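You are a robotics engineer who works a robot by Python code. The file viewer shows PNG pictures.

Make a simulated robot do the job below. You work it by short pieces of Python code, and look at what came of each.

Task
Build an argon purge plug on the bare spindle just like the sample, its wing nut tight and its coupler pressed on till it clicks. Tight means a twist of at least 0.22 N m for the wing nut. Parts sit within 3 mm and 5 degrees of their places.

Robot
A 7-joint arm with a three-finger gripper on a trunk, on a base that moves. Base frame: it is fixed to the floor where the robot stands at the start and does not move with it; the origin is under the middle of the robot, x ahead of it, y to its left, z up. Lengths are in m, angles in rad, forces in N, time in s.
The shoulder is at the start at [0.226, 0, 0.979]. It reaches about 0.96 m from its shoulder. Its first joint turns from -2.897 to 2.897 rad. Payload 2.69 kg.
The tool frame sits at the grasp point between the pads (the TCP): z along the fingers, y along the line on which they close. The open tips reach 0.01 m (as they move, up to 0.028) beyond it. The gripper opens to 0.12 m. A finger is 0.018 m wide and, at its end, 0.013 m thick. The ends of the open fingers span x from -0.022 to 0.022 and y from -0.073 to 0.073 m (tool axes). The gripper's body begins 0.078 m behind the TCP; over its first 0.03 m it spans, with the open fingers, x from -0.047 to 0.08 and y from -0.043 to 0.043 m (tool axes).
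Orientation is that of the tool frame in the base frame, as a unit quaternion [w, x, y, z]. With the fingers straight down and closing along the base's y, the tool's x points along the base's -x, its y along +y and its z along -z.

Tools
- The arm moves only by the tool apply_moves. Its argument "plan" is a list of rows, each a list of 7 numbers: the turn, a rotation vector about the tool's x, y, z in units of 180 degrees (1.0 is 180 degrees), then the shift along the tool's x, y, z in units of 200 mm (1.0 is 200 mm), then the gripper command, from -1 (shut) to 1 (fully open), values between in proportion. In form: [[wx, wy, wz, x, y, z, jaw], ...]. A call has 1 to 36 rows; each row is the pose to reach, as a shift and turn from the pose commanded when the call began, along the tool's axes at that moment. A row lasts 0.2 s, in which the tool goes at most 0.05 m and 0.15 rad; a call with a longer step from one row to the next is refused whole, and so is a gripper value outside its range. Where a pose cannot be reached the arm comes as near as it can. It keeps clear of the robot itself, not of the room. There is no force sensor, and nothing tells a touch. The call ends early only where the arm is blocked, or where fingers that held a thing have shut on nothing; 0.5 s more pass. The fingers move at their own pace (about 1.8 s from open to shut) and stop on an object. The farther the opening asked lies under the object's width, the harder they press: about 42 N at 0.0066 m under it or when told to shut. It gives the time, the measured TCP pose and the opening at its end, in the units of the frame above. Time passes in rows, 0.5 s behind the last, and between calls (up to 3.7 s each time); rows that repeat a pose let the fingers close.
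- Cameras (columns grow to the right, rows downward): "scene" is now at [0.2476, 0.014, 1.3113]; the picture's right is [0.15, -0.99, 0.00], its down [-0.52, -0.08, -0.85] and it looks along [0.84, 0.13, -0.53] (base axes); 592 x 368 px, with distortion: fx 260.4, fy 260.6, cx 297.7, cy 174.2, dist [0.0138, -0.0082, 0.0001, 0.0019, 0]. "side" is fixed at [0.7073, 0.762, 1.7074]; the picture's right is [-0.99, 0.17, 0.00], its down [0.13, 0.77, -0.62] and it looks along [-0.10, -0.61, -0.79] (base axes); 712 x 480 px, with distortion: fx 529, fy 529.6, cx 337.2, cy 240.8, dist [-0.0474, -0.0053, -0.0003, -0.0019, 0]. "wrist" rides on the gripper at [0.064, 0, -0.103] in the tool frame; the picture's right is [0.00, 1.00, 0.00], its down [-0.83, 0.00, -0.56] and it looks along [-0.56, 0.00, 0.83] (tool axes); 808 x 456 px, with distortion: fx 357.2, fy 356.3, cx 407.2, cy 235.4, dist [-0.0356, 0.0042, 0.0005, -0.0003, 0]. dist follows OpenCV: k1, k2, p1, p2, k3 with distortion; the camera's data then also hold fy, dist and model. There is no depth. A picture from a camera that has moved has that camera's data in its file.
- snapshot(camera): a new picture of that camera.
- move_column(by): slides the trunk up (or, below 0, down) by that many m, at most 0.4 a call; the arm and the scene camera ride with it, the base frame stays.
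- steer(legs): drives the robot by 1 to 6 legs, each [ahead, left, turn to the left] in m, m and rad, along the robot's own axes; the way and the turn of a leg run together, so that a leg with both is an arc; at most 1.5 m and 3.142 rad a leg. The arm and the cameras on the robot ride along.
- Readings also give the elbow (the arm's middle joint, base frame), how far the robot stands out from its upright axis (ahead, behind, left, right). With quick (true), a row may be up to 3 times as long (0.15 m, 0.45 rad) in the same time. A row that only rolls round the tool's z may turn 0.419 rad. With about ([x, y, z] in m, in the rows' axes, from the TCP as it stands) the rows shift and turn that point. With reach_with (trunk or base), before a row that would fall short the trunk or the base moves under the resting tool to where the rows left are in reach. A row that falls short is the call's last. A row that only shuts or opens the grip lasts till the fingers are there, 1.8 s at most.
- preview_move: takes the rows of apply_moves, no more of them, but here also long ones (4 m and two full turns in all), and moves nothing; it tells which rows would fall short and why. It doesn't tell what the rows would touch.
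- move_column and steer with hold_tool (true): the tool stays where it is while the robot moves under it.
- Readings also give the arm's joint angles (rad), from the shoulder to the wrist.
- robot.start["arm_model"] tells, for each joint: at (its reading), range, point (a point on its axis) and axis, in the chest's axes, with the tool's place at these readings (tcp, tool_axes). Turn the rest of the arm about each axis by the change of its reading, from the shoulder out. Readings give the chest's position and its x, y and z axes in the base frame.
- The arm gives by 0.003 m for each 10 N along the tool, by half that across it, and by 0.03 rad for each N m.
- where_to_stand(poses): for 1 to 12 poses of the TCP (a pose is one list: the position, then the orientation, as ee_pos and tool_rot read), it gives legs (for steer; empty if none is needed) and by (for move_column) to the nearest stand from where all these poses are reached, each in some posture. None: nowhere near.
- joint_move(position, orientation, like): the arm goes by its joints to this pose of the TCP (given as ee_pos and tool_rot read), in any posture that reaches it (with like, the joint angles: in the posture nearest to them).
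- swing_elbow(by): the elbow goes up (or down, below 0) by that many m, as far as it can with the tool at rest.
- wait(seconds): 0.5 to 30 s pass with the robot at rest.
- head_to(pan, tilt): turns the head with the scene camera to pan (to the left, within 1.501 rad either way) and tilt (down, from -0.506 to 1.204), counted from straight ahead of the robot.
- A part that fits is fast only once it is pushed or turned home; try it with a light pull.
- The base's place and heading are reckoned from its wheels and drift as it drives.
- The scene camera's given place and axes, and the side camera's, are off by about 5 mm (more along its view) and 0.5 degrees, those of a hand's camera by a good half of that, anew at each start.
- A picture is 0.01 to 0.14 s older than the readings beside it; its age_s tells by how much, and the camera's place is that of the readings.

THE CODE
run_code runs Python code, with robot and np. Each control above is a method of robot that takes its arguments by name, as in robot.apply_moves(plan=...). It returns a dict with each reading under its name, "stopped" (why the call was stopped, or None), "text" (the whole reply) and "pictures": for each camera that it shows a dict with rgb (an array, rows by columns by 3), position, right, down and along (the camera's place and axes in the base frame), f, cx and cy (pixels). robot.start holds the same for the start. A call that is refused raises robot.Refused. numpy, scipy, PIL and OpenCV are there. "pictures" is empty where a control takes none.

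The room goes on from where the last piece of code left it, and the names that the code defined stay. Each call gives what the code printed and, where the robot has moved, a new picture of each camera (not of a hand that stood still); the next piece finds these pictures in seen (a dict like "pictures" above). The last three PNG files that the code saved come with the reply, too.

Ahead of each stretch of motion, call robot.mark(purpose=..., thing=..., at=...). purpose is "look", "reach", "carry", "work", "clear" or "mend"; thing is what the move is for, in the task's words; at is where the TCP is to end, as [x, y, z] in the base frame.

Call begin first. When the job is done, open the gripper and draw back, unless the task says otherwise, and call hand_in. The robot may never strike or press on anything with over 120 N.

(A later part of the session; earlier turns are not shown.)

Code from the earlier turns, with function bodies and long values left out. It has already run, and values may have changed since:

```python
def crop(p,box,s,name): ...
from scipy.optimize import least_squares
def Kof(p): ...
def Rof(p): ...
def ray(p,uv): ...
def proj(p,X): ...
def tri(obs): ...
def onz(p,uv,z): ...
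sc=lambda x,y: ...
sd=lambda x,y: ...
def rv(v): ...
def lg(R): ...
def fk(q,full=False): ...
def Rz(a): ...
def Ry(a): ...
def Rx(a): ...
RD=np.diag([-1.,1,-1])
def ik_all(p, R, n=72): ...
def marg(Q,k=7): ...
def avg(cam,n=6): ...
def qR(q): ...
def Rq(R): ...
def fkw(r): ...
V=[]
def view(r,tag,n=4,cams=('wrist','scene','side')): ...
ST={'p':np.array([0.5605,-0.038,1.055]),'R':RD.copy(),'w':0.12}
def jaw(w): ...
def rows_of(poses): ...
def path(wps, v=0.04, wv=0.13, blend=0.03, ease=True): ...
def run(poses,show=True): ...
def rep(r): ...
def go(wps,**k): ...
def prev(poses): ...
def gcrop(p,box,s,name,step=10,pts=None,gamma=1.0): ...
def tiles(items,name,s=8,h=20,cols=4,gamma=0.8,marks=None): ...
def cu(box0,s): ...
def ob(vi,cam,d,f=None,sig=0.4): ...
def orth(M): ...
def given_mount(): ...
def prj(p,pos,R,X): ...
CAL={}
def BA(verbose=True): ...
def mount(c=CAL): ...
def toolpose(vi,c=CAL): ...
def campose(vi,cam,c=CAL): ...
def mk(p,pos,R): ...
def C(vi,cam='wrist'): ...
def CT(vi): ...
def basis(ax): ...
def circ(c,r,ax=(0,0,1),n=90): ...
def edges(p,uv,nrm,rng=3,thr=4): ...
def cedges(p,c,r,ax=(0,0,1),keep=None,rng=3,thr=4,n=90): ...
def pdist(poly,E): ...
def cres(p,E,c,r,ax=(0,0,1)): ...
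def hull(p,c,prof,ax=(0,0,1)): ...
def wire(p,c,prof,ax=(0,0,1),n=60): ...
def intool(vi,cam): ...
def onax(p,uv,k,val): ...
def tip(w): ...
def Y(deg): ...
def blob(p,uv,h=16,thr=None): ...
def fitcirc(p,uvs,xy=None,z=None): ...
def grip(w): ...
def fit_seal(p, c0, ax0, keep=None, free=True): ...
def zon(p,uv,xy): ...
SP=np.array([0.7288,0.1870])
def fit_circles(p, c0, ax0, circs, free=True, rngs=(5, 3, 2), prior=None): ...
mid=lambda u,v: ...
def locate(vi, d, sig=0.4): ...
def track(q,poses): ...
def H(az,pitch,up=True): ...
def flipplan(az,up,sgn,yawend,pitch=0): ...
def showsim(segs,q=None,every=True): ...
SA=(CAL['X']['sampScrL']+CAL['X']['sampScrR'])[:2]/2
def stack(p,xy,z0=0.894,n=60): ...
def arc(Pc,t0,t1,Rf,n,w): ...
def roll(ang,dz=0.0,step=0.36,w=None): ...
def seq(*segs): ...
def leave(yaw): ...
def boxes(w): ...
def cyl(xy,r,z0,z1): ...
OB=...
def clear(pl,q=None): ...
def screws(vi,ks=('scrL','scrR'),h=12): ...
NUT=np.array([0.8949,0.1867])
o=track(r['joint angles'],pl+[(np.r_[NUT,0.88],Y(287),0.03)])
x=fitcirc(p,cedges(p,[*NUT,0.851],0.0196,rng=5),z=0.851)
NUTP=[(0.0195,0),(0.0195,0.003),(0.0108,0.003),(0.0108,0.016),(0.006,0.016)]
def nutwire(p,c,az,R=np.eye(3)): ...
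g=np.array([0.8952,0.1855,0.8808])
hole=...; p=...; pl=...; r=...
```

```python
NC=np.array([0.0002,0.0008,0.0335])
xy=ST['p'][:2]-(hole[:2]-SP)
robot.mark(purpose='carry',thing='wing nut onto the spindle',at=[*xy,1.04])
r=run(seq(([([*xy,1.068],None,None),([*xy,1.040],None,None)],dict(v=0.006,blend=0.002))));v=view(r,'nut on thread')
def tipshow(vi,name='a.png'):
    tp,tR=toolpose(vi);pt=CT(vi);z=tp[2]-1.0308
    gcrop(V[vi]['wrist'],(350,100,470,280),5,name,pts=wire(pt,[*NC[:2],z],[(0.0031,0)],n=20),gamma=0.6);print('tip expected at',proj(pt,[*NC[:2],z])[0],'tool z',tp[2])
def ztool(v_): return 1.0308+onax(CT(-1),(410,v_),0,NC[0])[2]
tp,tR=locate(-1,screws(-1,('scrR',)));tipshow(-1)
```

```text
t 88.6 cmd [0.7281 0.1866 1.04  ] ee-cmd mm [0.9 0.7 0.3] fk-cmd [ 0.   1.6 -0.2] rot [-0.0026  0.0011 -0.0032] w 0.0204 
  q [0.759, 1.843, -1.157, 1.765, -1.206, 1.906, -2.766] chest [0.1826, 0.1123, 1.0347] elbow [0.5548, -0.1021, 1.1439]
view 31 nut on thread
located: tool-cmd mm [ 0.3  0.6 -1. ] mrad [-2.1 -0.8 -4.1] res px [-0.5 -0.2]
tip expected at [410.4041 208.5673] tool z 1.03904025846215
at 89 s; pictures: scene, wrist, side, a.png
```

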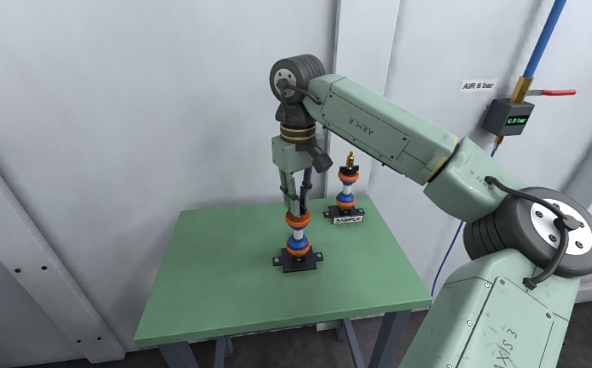

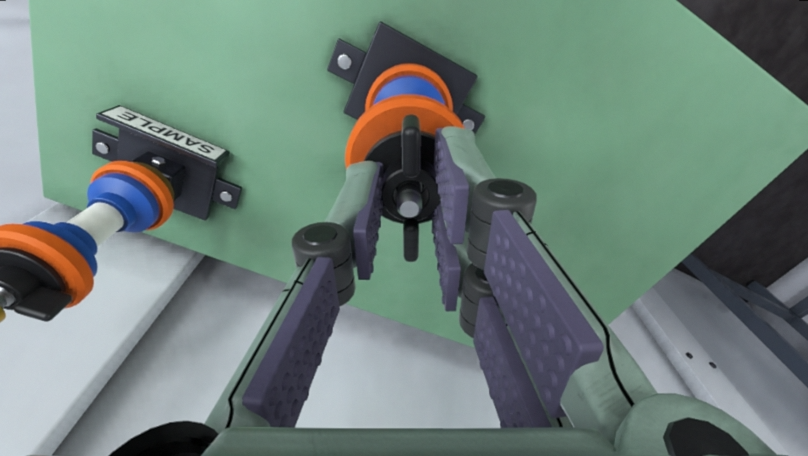

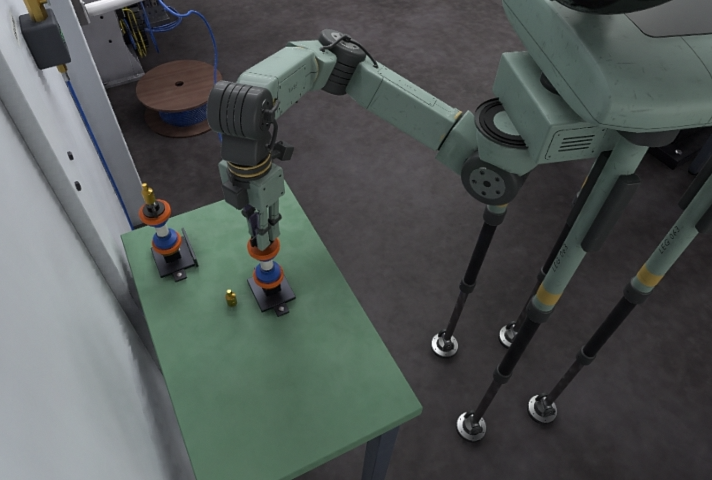

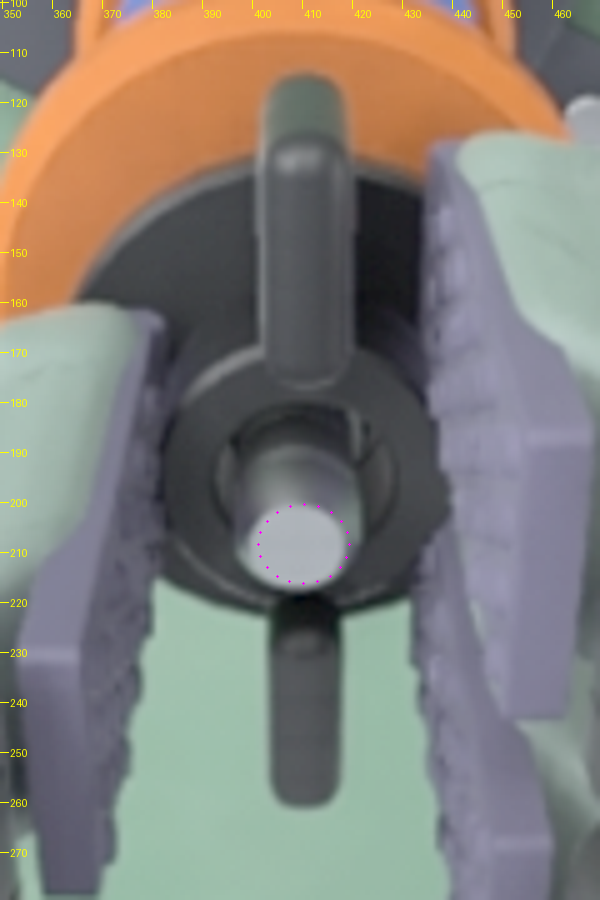

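```python
def tipmeas(vi):
    tp,tR=toolpose(vi);pt=CT(vi);z=tp[2]-1.0308;c=np.r_[NC[:2],z];uv=proj(pt,c)[0]
    for rng in (4,2.5,2):
        E=cedges(pt,c,0.0034,rng=rng,n=40,thr=2);x=fitcirc(pt,E,z=z);c=np.r_[x[:2],z]
    uv=proj(pt,c)[0];print('tip px',uv,'r',round(x[2],4),'-> tool z %.4f'%ztool(uv[1]),'cmd z %.4f'%V[vi]['cp'][2]);return ztool(uv[1])
tipmeas(31)
r=run(seq(([([*xy,1.032],None,None)],dict(v=0.003))));v=view(r,'nut lower')
tp,tR=locate(-1,screws(-1,('scrR',)));tipshow(-1);tipmeas(-1)
```

```text
tip px [408.7163 209.0934] r 0.0033 -> tool z 1.0387 cmd z 1.0400
t 89.7 cmd [0.7281 0.1866 1.032 ] ee-cmd mm [ 0.9 -1.3  1. ] fk-cmd [0.8 0.8 1.2] rot [-0.0026  0.0011 -0.0032] w 0.0204 
  q [0.775, 1.864, -1.189, 1.775, -1.194, 1.868, -2.777] chest [0.1824, 0.1123, 1.0346] elbow [0.5498, -0.1043, 1.1531]
view 32 nut lower
located: tool-cmd mm [0.5 0.1 1.1] mrad [-3.5 -2.8 -1.9] res px [-0.3  0.1]
tip expected at [410.5138 217.5027] tool z 1.0331255204187844
tip px [410.4023 218.5205] r 0.0033 -> tool z 1.0325 cmd z 1.0320
at 90 s; pictures: scene, wrist, side, a.png
```

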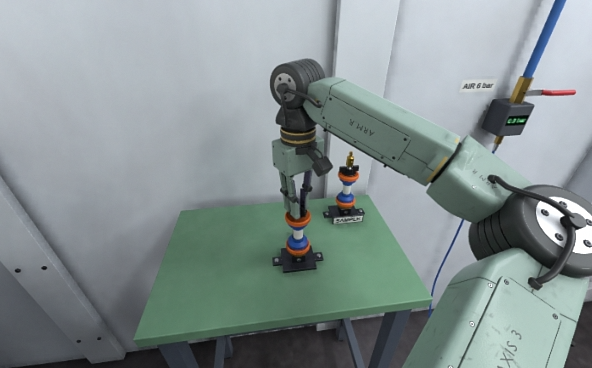

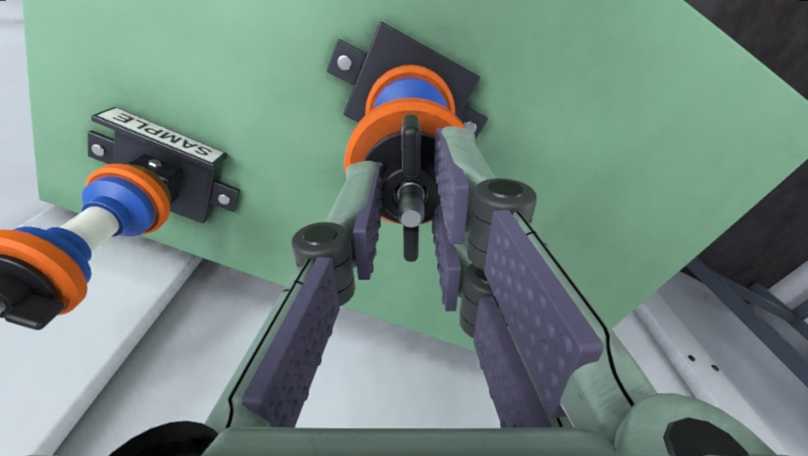

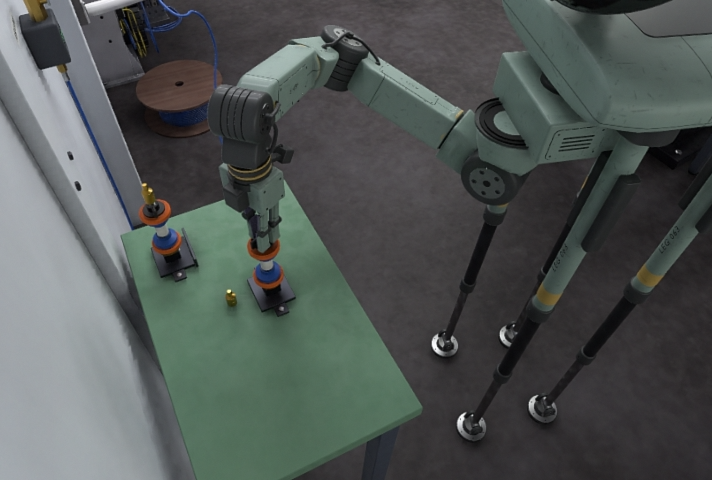

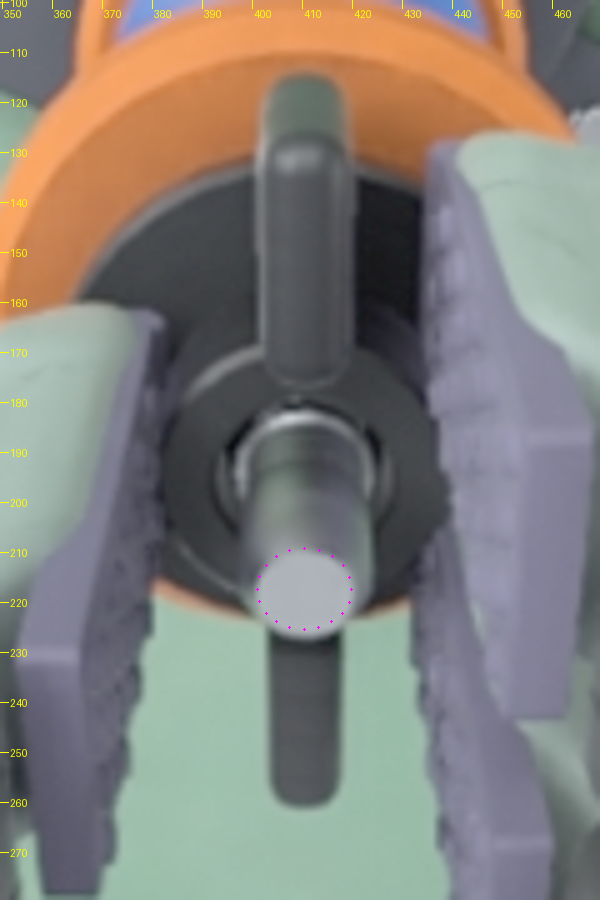

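```python
def screw(ang,dz,step=0.3):
    n=int(np.ceil(abs(ang)/step+1));st=np.ones(n);st[0]=st[-1]=0.5;s=np.cumsum(st)/st.sum();o=np.r_[NC[:2],0];A=ST['p']+ST['R']@o
    return [(A+[0,0,dz*a]-ST['R']@Rz(ang*a)@o,ST['R']@Rz(ang*a),ST['w']) for a in s]
def goodscrews(vi):
    p=C(vi);d={}
    for k in ('scrL','scrR','sampScrL','sampScrR'):
        u=proj(p,CAL['X'][k])[0]
        if not(12<u[0]<795 and 12<u[1]<420): continue
        try: b=blob(V[vi]['wrist'],u,11)
        except Exception: continue
        px=V[vi]['wrist']['rgb'][int(b[1]),int(b[0])].astype(int)
        if np.linalg.norm(b-u)<2.5 and np.ptp(px)<22 and px.min()>110: d[k]=b
    return d
def wings(vi):
    # centre column of the near and the far wing
    im=V[vi]['wrist']['rgb'].astype(float);out=[]
    for v0,v1,ch in ((119,126,0),(240,254,1)):
        a=im[v0:v1,385:433,ch].mean(0);t=(np.median(np.r_[a[:4],a[-4:]])+a.min())/2;wgt=np.clip((t-a)/20+.5,0,1);i=np.where(wgt>.5)[0]
        if len(i): wgt[i[0]+1:i[-1]]=1
        out.append(385+(wgt@np.arange(len(a)))/wgt.sum())
    return np.round(out,1)
def nutstate(r,tag):
    v=view(r,tag,cams=('wrist',));d=goodscrews(-1);print(list(d));locate(-1,d);tipmeas(-1);print('wings',wings(-1),'room',r["joints allow a turn about the tool's z of"]);tipshow(-1)
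print(wings(31),wings(32));locate(31,goodscrews(31));locate(32,goodscrews(32))
p=C(19);f=cu((570,180),6)
print('sample flange',fitcirc(p,[f(*q) for q in [(455,715),(480,650),(560,585),(500,778),(570,793),(806,635)]],SA,0.996))
print('sample coupler top',tri([(C(19),f(1012,1114)),(C(0,'side'),sd(138,99)),(C(0,'scene'),sc(1027,70))]),zon(p,f(1012,1114),SA))
robot.mark(purpose='work',thing='wing nut, screwed down the spindle',at=[*SP,1.031])
try: r=run(screw(3.0,-0.001))
except robot.Refused as e: print(e);r=run(screw(3.0,-0.001,0.145))
nutstate(r,'turn 3.0')
```

```text
[410.6 410.7] [410.8 410.6]
located: tool-cmd mm [ 0.3  0.5 -0.9] mrad [-2.3 -1.  -4.6] res px [-0.3 -0.1 -0.2 -0.1 -0.1 -0.1]
located: tool-cmd mm [ 0.5 -0.   1. ] mrad [-3.4 -2.7 -2.5] res px [-0.2  0.3 -0.2 -0.1  0.1 -0.2]
sample flange [0.9958 0.0198]
sample coupler top (array([0.9173, 0.0763, 1.0569]), [np.float64(0.00022551169471889874), np.float64(0.00029001891653514624), np.float64(0.00044954839054249225)]) [0.9175 0.0759 1.0569]
t 92.3 cmd [0.7267 0.1874 1.031 ] ee-cmd mm [ 0.9 -0.2  0.9] fk-cmd [ 1.1 -0.2  1. ] rot [-0.0018 -0.0009 -0.0077] w 0.0204 
  q [0.833, 2.019, -1.304, 1.777, -1.072, 1.719, 0.157] chest [0.1824, 0.1124, 1.0344] elbow [0.5242, -0.1034, 1.1997]
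view 33 turn 3.0
[]
located: tool-cmd mm [ 1.  -0.1  1.1] mrad [-1.6  1.2 -6.3] res px []
tip px [410.8544 219.9381] r 0.0032 -> tool z 1.0316 cmd z 1.0310
wings [410.5 410.8] room [2.793, -3.142]
tip expected at [410.5335 219.1071] tool z 1.0321137552394677
at 92 s; pictures: scene, wrist, side, a.png
```

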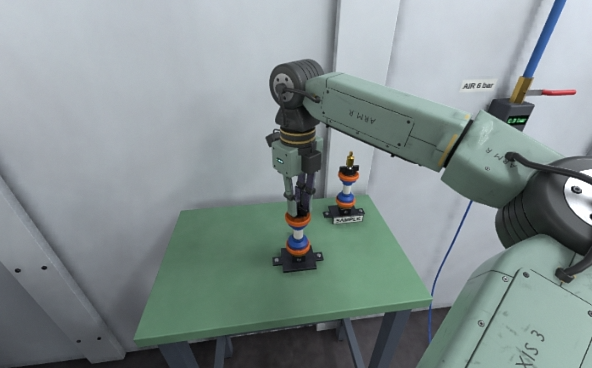

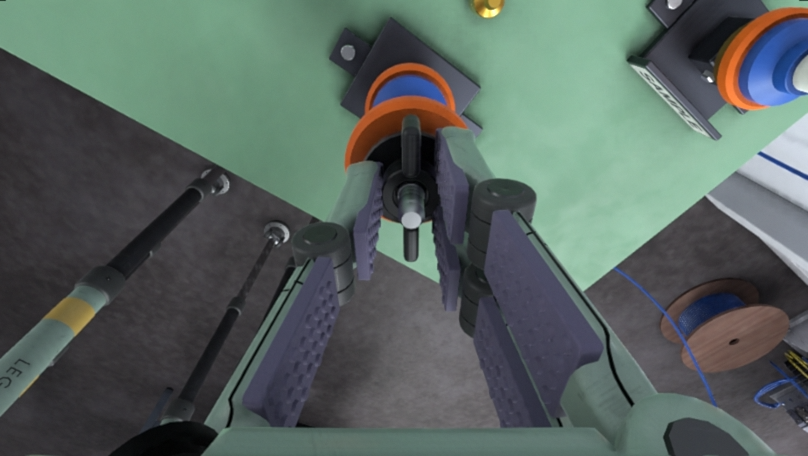

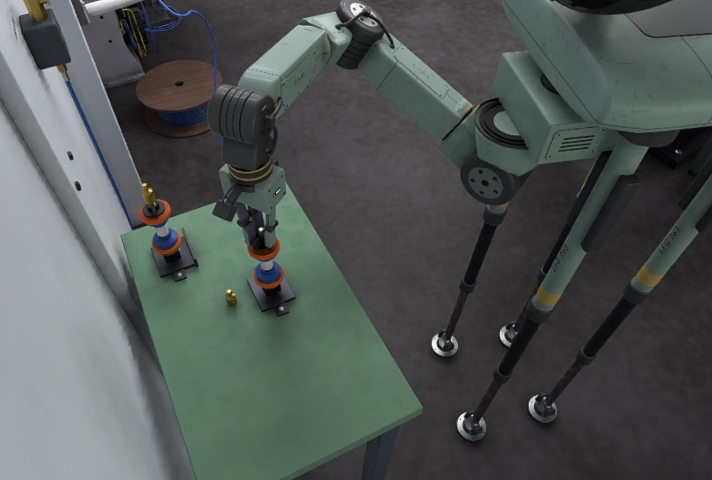

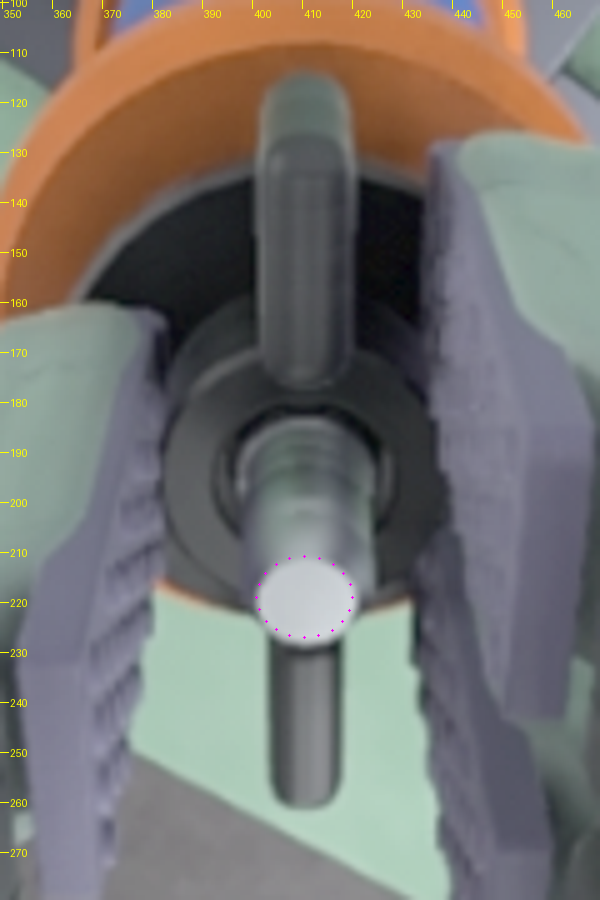

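```python
r=run(screw(2.7,-0.0015));nutstate(r,'turn 5.7')
def sealtop(vi):
    pt=CT(vi);tp,_=toolpose(vi);z=tp[2]-0.991
    E=cedges(pt,[*NC[:2],z+0.007],0.028,keep=lambda u,v:v<125 and not 398<u<423,rng=3,thr=2)
    return E
```

```text
t 94.8 cmd [0.7283 0.187  1.0295] ee-cmd mm [ 0.5 -0.5  2.1] fk-cmd [-0.  -0.7  3.3] rot [-0.0019 -0.004  -0.0023] w 0.0204 
  q [0.836, 2.028, -1.309, 1.777, -1.068, 1.707, 2.847] chest [0.1818, 0.1111, 1.0348] elbow [0.5211, -0.1019, 1.1996]
view 34 turn 5.7
[]
located: tool-cmd mm [0.1 0.1 2.5] mrad [-0.5 -3.1 -1.6] res px []
tip px [410.0506 220.5564] r 0.0034 -> tool z 1.0312 cmd z 1.0295
wings [410.5 410.9] room [0.175, -5.934]
tip expected at [410.5348 219.2129] tool z 1.0320475908395264
at 95 s; pictures: scene, wrist, side, a.png
```

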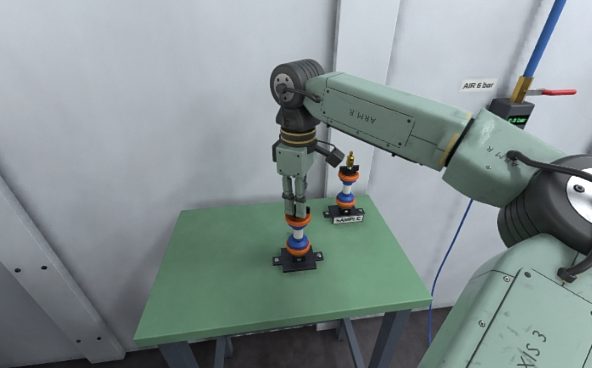

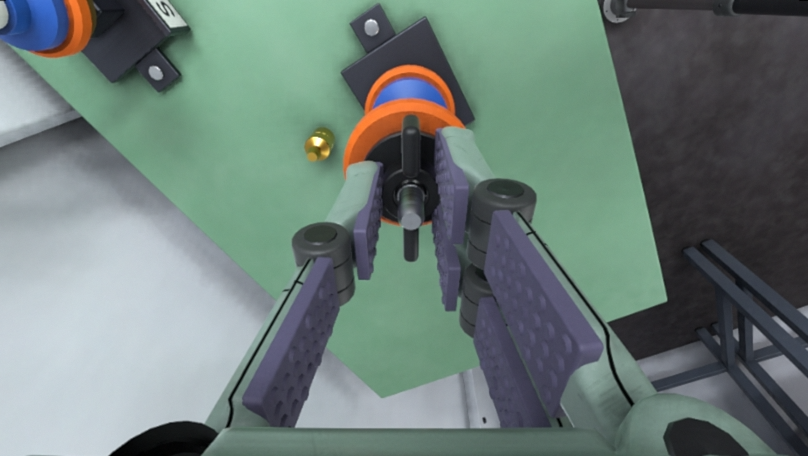

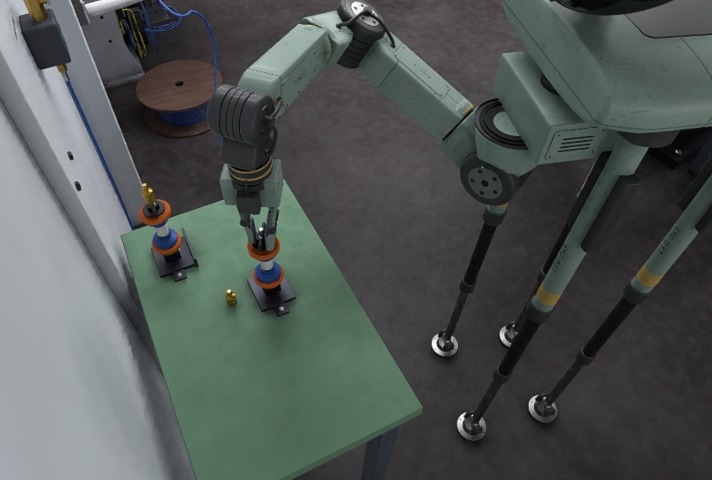

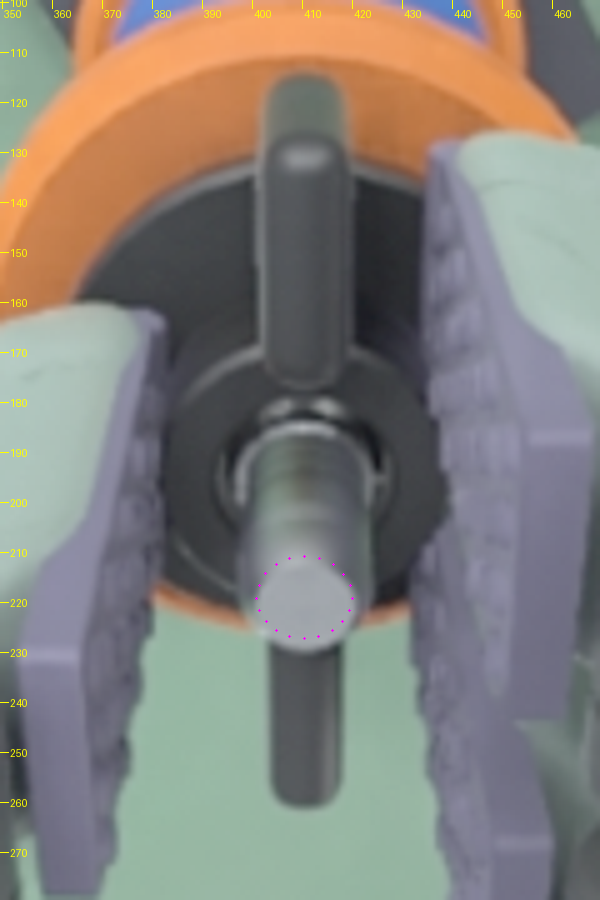

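```python
AX=np.array([0.7281,0.1870])
def chain(*fs):
    S0=dict(ST);pl=[]
    for f_ in fs:
        pl+=f_();ST.update(p=np.array(pl[-1][0],float),R=pl[-1][1],w=pl[-1][2])
    ST.update(S0);return pl
def cycle(z,ang=np.pi,wq=0.0135,step=0.35):
    o=np.r_[NC[:2],0]
    return chain(lambda:[(np.r_[AX,z]-ST['R']@o,ST['R'],0.065)],lambda:grip(0.065),lambda:screw(-np.pi+1e-3,0,0.4),lambda:grip(wq),lambda:screw(ang-1e-3,-0.00175*ang/2/np.pi,step))
robot.mark(purpose='work',thing='wing nut, screwed down the spindle',at=[*SP,1.0305])
r=run(cycle(1.0315));nutstate(r,'turn 8.84')
```

```text
t 100.9 cmd [0.7289 0.187  1.0306] ee-cmd mm [-0.   0.8  0.1] fk-cmd [ 1.1 -0.1  0.5] rot [ 0.0056 -0.0007 -0.0039] w 0.0204 
  q [0.85, 2.072, -1.346, 1.777, -1.03, 1.662, 2.82] chest [0.1833, 0.1119, 1.0351] elbow [0.5168, -0.0994, 1.2152]
view 35 turn 8.84
['scrR', 'sampScrL']
located: tool-cmd mm [0.6 0.2 0.1] mrad [ 2.5 -0.1 -0.8] res px [-0.2  0.2 -0.   0. ]
tip px [410.3503 220.8057] r 0.0034 -> tool z 1.0311 cmd z 1.0306
wings [409.7 411.2] room [0.175, -5.934]
tip expected at [410.5609 221.3404] tool z 1.0307295091976647
at 101 s; pictures: scene, wrist, side, a.png
```

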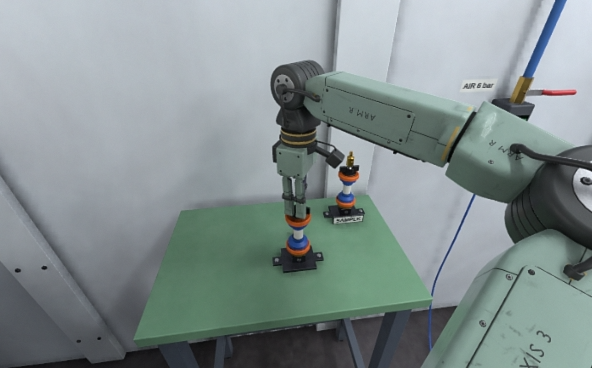

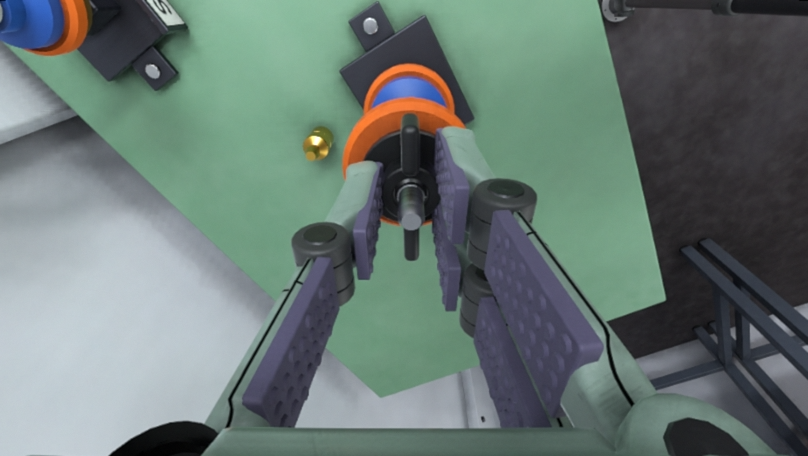

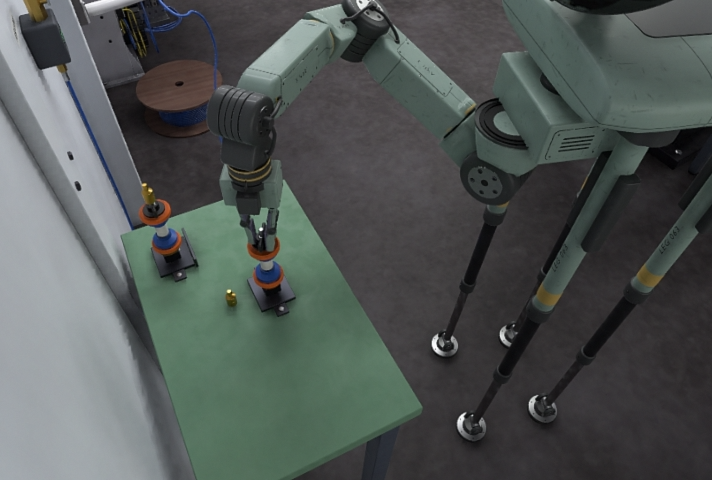

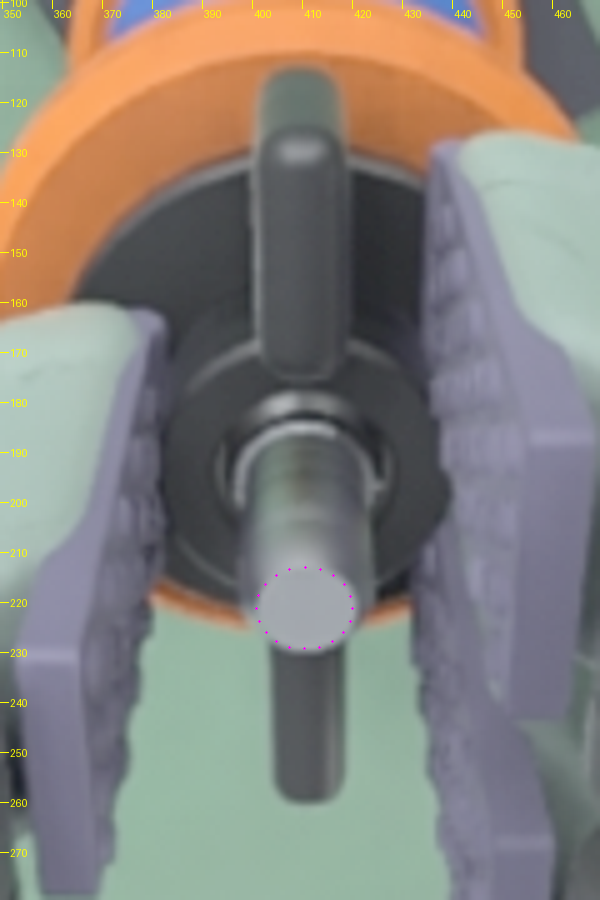

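```python
def nutz(vi):
    # height of the flange's edge from the wrist picture, against the spindle's tip
    pt=CT(vi);im=V[vi]['wrist']
    e=edges(im,np.array([[u,131.5+abs(u-410)**2*0.0095] for u in (385,388,391,394,397,424,427,430)]),np.array([[0,1.]]*8),rng=4)
    s=least_squares(lambda x:cres(pt,e,[*NC[:2],x[0]],0.020),[0.031],x_scale=1e-3,loss='soft_l1',f_scale=.3)
    return tipmeas(vi)-s.x[0]
r=run(cycle(1.0300));nutstate(r,'turn 11.98')
for i in (31,32,33,34,35,36): print(i,'flange z %.4f'%nutz(i))
```

```text
t 107.8 cmd [0.7289 0.187  1.0291] ee-cmd mm [ 0.3 -0.  -0.2] fk-cmd [ 1.3 -0.1  1.3] rot [ 0.0016  0.0012 -0.0067] w 0.0204 
  q [0.85, 2.073, -1.349, 1.778, -1.03, 1.658, 2.824] chest [0.1832, 0.1118, 1.0353] elbow [0.518, -0.1007, 1.2161]
view 36 turn 11.98
['scrR', 'sampScrL']
located: tool-cmd mm [ 0.7 -0.   0.1] mrad [ 1.7 -0.4 -5.9] res px [ 0.1  0.1 -0.2 -0.1]
tip px [410.8765 222.862 ] r 0.0033 -> tool z 1.0298 cmd z 1.0291
wings [409.4 411.7] room [0.175, -5.934]
tip expected at [410.5909 223.7892] tool z 1.0292428745295326
tip px [408.7187 209.0931] r 0.0033 -> tool z 1.0387 cmd z 1.0400
31 flange z 1.0072
tip px [410.4087 218.5296] r 0.0033 -> tool z 1.0325 cmd z 1.0320
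32 flange z 1.0061
tip px [410.8544 219.9381] r 0.0032 -> tool z 1.0316 cmd z 1.0310
33 flange z 1.0053
tip px [410.0506 220.5564] r 0.0034 -> tool z 1.0312 cmd z 1.0295
34 flange z 1.0049
tip px [410.3503 220.8057] r 0.0034 -> tool z 1.0311 cmd z 1.0306
35 flange z 1.0031
tip px [410.8765 222.862 ] r 0.0033 -> tool z 1.0298 cmd z 1.0291
36 flange z 1.0023
at 108 s; pictures: scene, wrist, side, a.png
```

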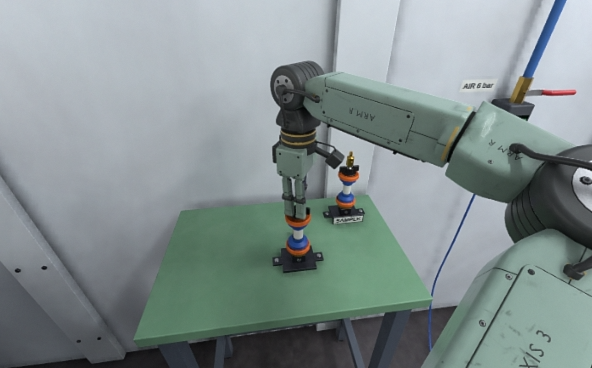

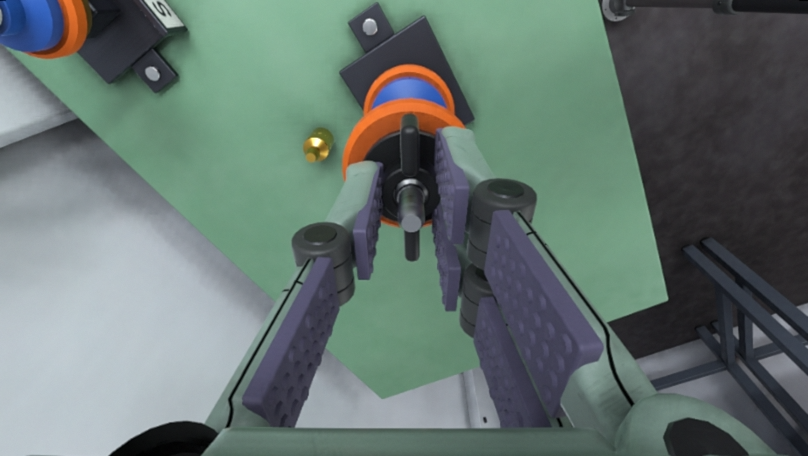

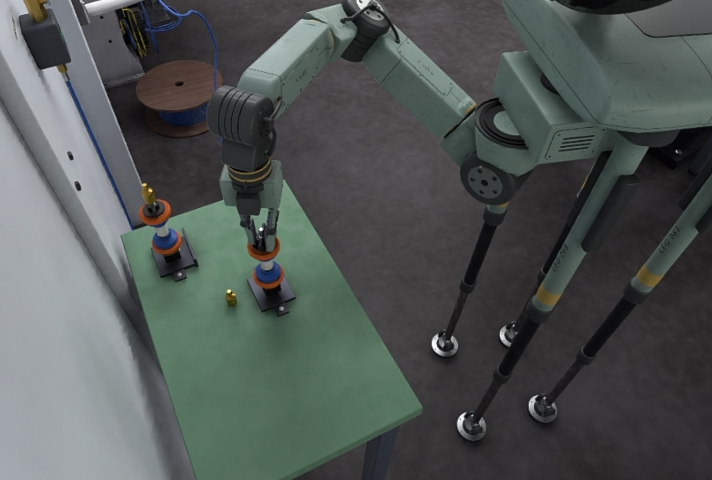

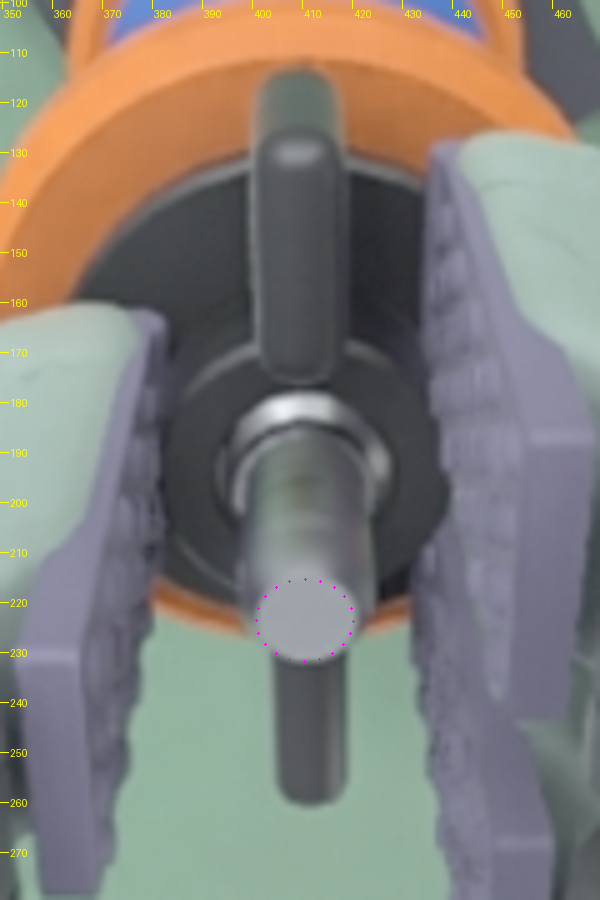

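```python
r=run(cycle(1.0288,step=0.3));nutstate(r,'turn 15.12');print('flange z %.4f'%nutz(-1))
```

```text
t 115.1 cmd [0.7289 0.187  1.0279] ee-cmd mm [-0.7  0.8  1. ] fk-cmd [1.1 0.4 1.4] rot [ 0.0025 -0.0031 -0.0083] w 0.0208 
  q [0.841, 2.046, -1.33, 1.78, -1.054, 1.682, 2.843] chest [0.1831, 0.1117, 1.0346] elbow [0.5203, -0.101, 1.2035]
view 37 turn 15.12
['scrR', 'sampScrL']
located: tool-cmd mm [0.5 0.3 0.8] mrad [ 0.8 -2.9 -7.6] res px [-0.2 -0.1 -0.  -0. ]
tip px [410.3219 223.8747] r 0.0033 -> tool z 1.0292 cmd z 1.0279
wings [408.8 411.9] room [0.175, -5.934]
tip expected at [410.6014 224.6505] tool z 1.0287275309690416
tip px [410.3219 223.8747] r 0.0033 -> tool z 1.0292 cmd z 1.0279
flange z 1.0008
at 115 s; pictures: scene, wrist, side, a.png
```

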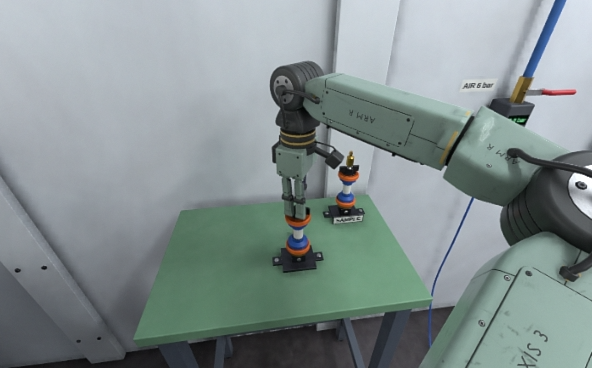

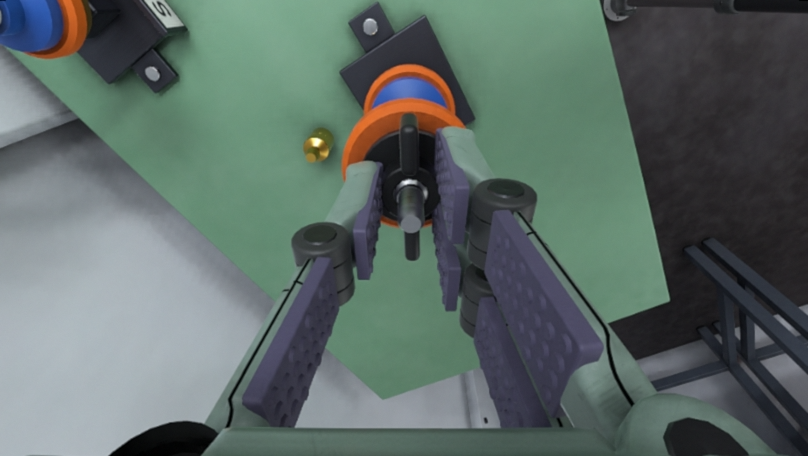

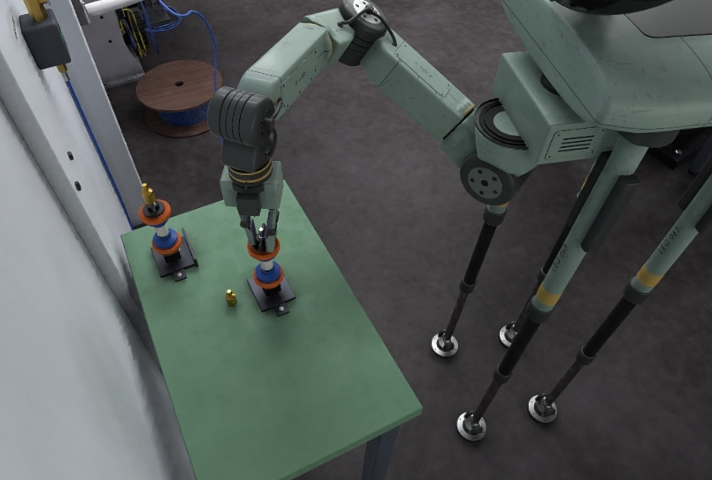

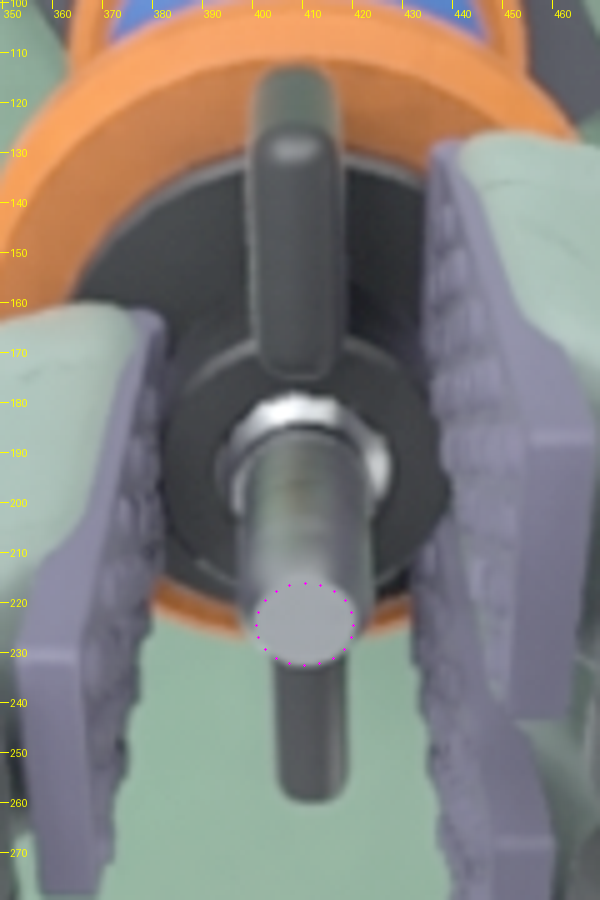

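```python
r=run(cycle(1.0276,ang=np.pi/2,step=0.22));nutstate(r,'turn 16.69');print('flange z %.4f'%nutz(-1))
```

```text
t 121.7 cmd [0.7281 0.1878 1.0272] ee-cmd mm [-0.3 -0.1  0.2] fk-cmd [ 0.8 -0.   2.1] rot [ 0.      0.     -0.0034] w 0.0206 
  q [0.833, 2.014, -1.307, 1.784, -1.077, 1.71, 1.286] chest [0.1832, 0.1117, 1.0351] elbow [0.5246, -0.104, 1.1982]
view 38 turn 16.69
[]
located: tool-cmd mm [-0.3  0.1  1.2] mrad [-0.1 -0.4 -3.4] res px []
tip px [410.9738 225.896 ] r 0.0033 -> tool z 1.0280 cmd z 1.0272
wings [407.9 412.1] room [1.745, -4.363]
tip expected at [410.6081 225.1992] tool z 1.0284013102002123
tip px [410.9738 225.896 ] r 0.0033 -> tool z 1.0280 cmd z 1.0272
flange z 1.0008
at 122 s; pictures: scene, wrist, side, a.png
```

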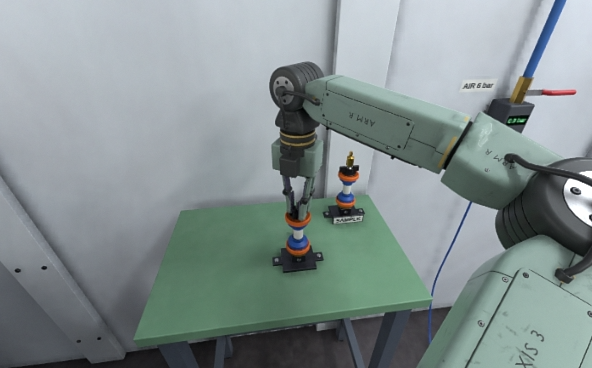

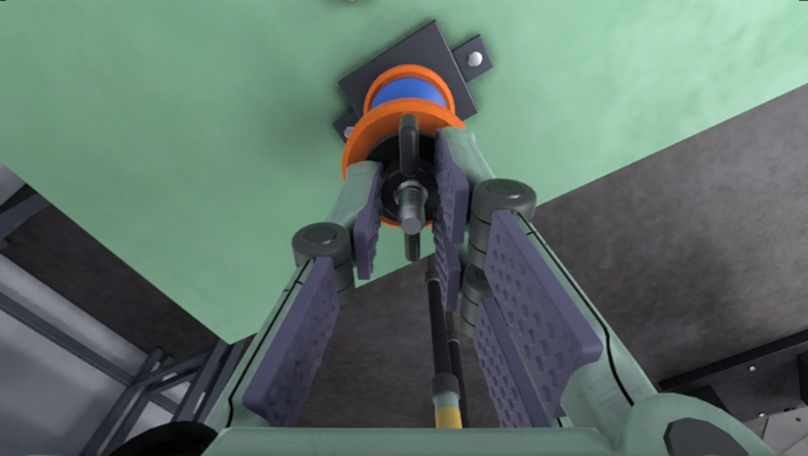

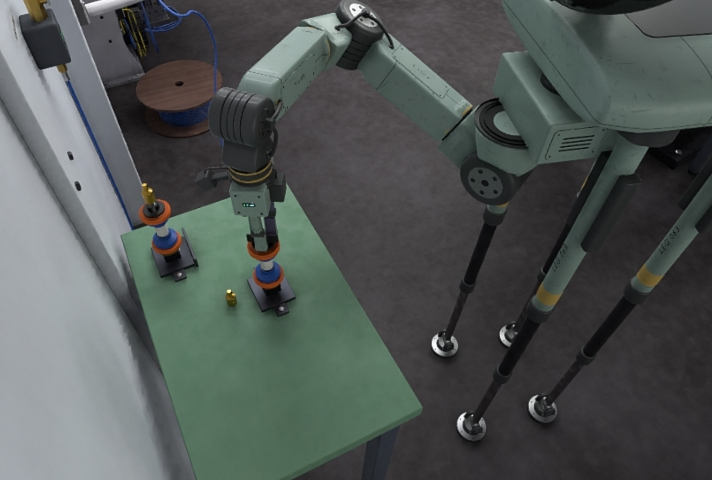

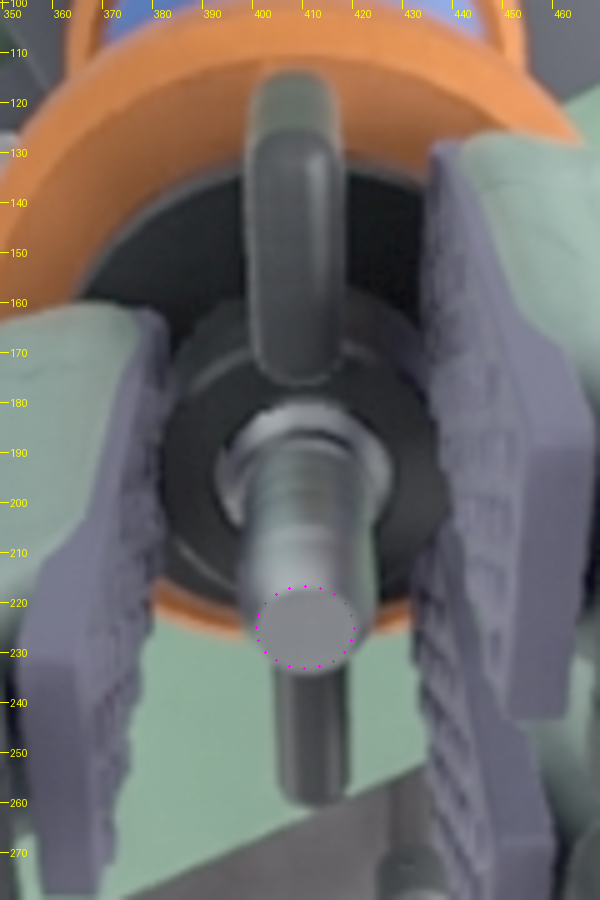

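```python
r=run(screw(np.pi/2,-0.0003,0.22));nutstate(r,'turn 18.26');print('flange z %.4f'%nutz(-1))
```

```text
t 123.8 cmd [0.7289 0.187  1.0269] ee-cmd mm [ 0.7 -0.2  1.2] fk-cmd [0.4 0.1 0. ] rot [ 0.      0.     -0.0039] w 0.0206 
  q [0.836, 2.033, -1.323, 1.78, -1.065, 1.695, 2.845] chest [0.1824, 0.1116, 1.0328] elbow [0.5228, -0.1028, 1.199]
view 39 turn 18.26
['scrR', 'sampScrL']
located: tool-cmd mm [ 0.4 -0.   0.7] mrad [-0.6 -1.8 -4.4] res px [-0.1  0.1 -0.2  0. ]
tip px [410.6403 226.2705] r 0.0033 -> tool z 1.0278 cmd z 1.0269
wings [408.6 412.2] room [0.175, -5.934]
tip expected at [410.6258 226.6495] tool z 1.0275464062642574
tip px [410.6403 226.2705] r 0.0033 -> tool z 1.0278 cmd z 1.0269
flange z 1.0006
at 124 s; pictures: scene, wrist, side, a.png
```

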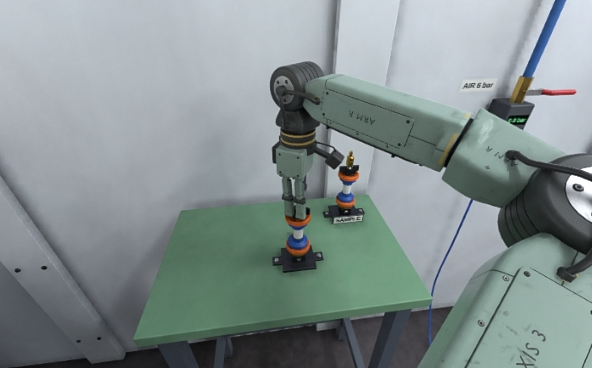

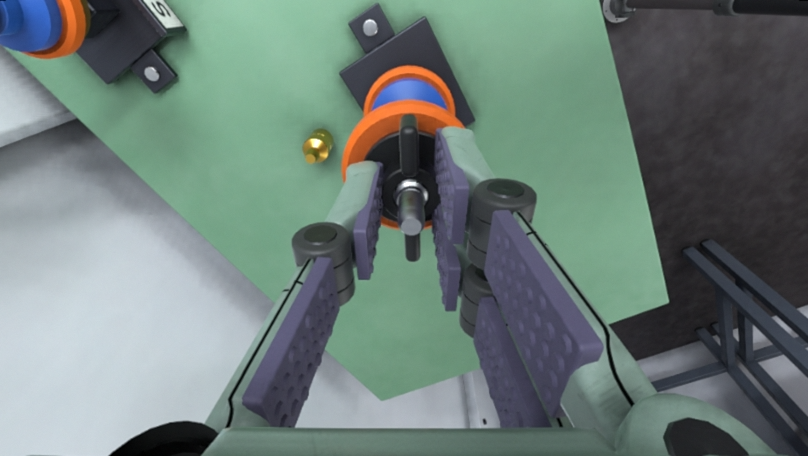

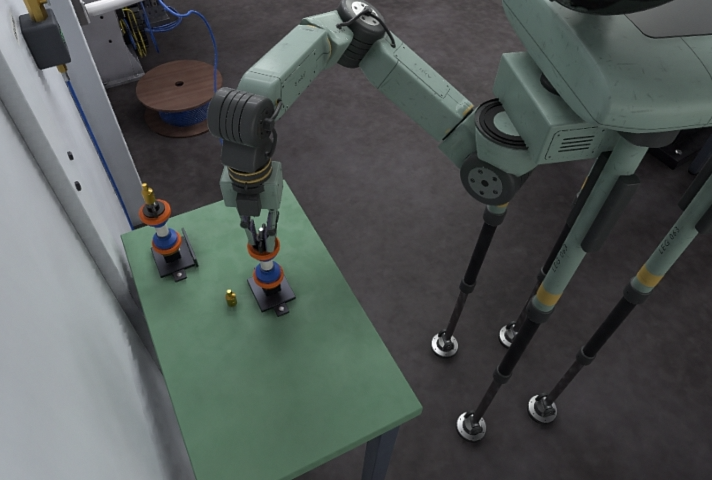

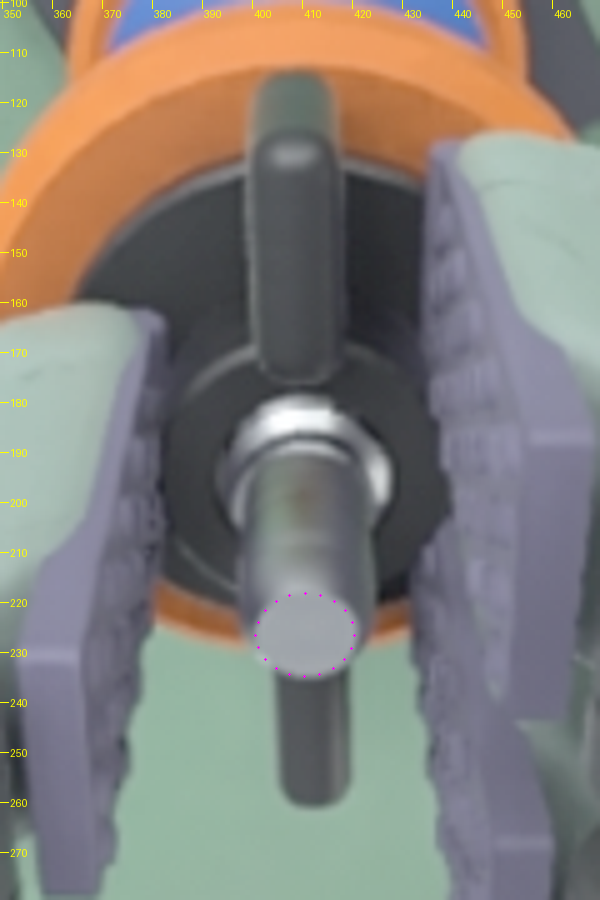

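```python
r=run(cycle(1.0270,ang=np.pi/2,step=0.22));nutstate(r,'turn 19.83');print('flange z %.4f'%nutz(-1))
```

```text
t 130.4 cmd [0.7281 0.1878 1.0266] ee-cmd mm [-1.  -0.5  0.2] fk-cmd [ 0.3 -0.   0.1] rot [-0.004   0.0005 -0.0054] w 0.0206 
  q [0.827, 2.0, -1.3, 1.782, -1.087, 1.723, 1.292] chest [0.1824, 0.1117, 1.0331] elbow [0.5264, -0.1043, 1.1932]
view 40 turn 19.83
['scrR']
located: tool-cmd mm [ 0.1  0.4 -0.1] mrad [-0.6  1.  -1.4] res px [-0.3 -0.2]
tip px [410.9297 227.3628] r 0.0033 -> tool z 1.0271 cmd z 1.0266
wings [406.5 413. ] room [1.745, -4.363]
tip expected at [410.6487 228.5219] tool z 1.0264584889185426
tip px [410.9297 227.3628] r 0.0033 -> tool z 1.0271 cmd z 1.0266
flange z 0.9998
at 130 s; pictures: scene, wrist, side, a.png
```

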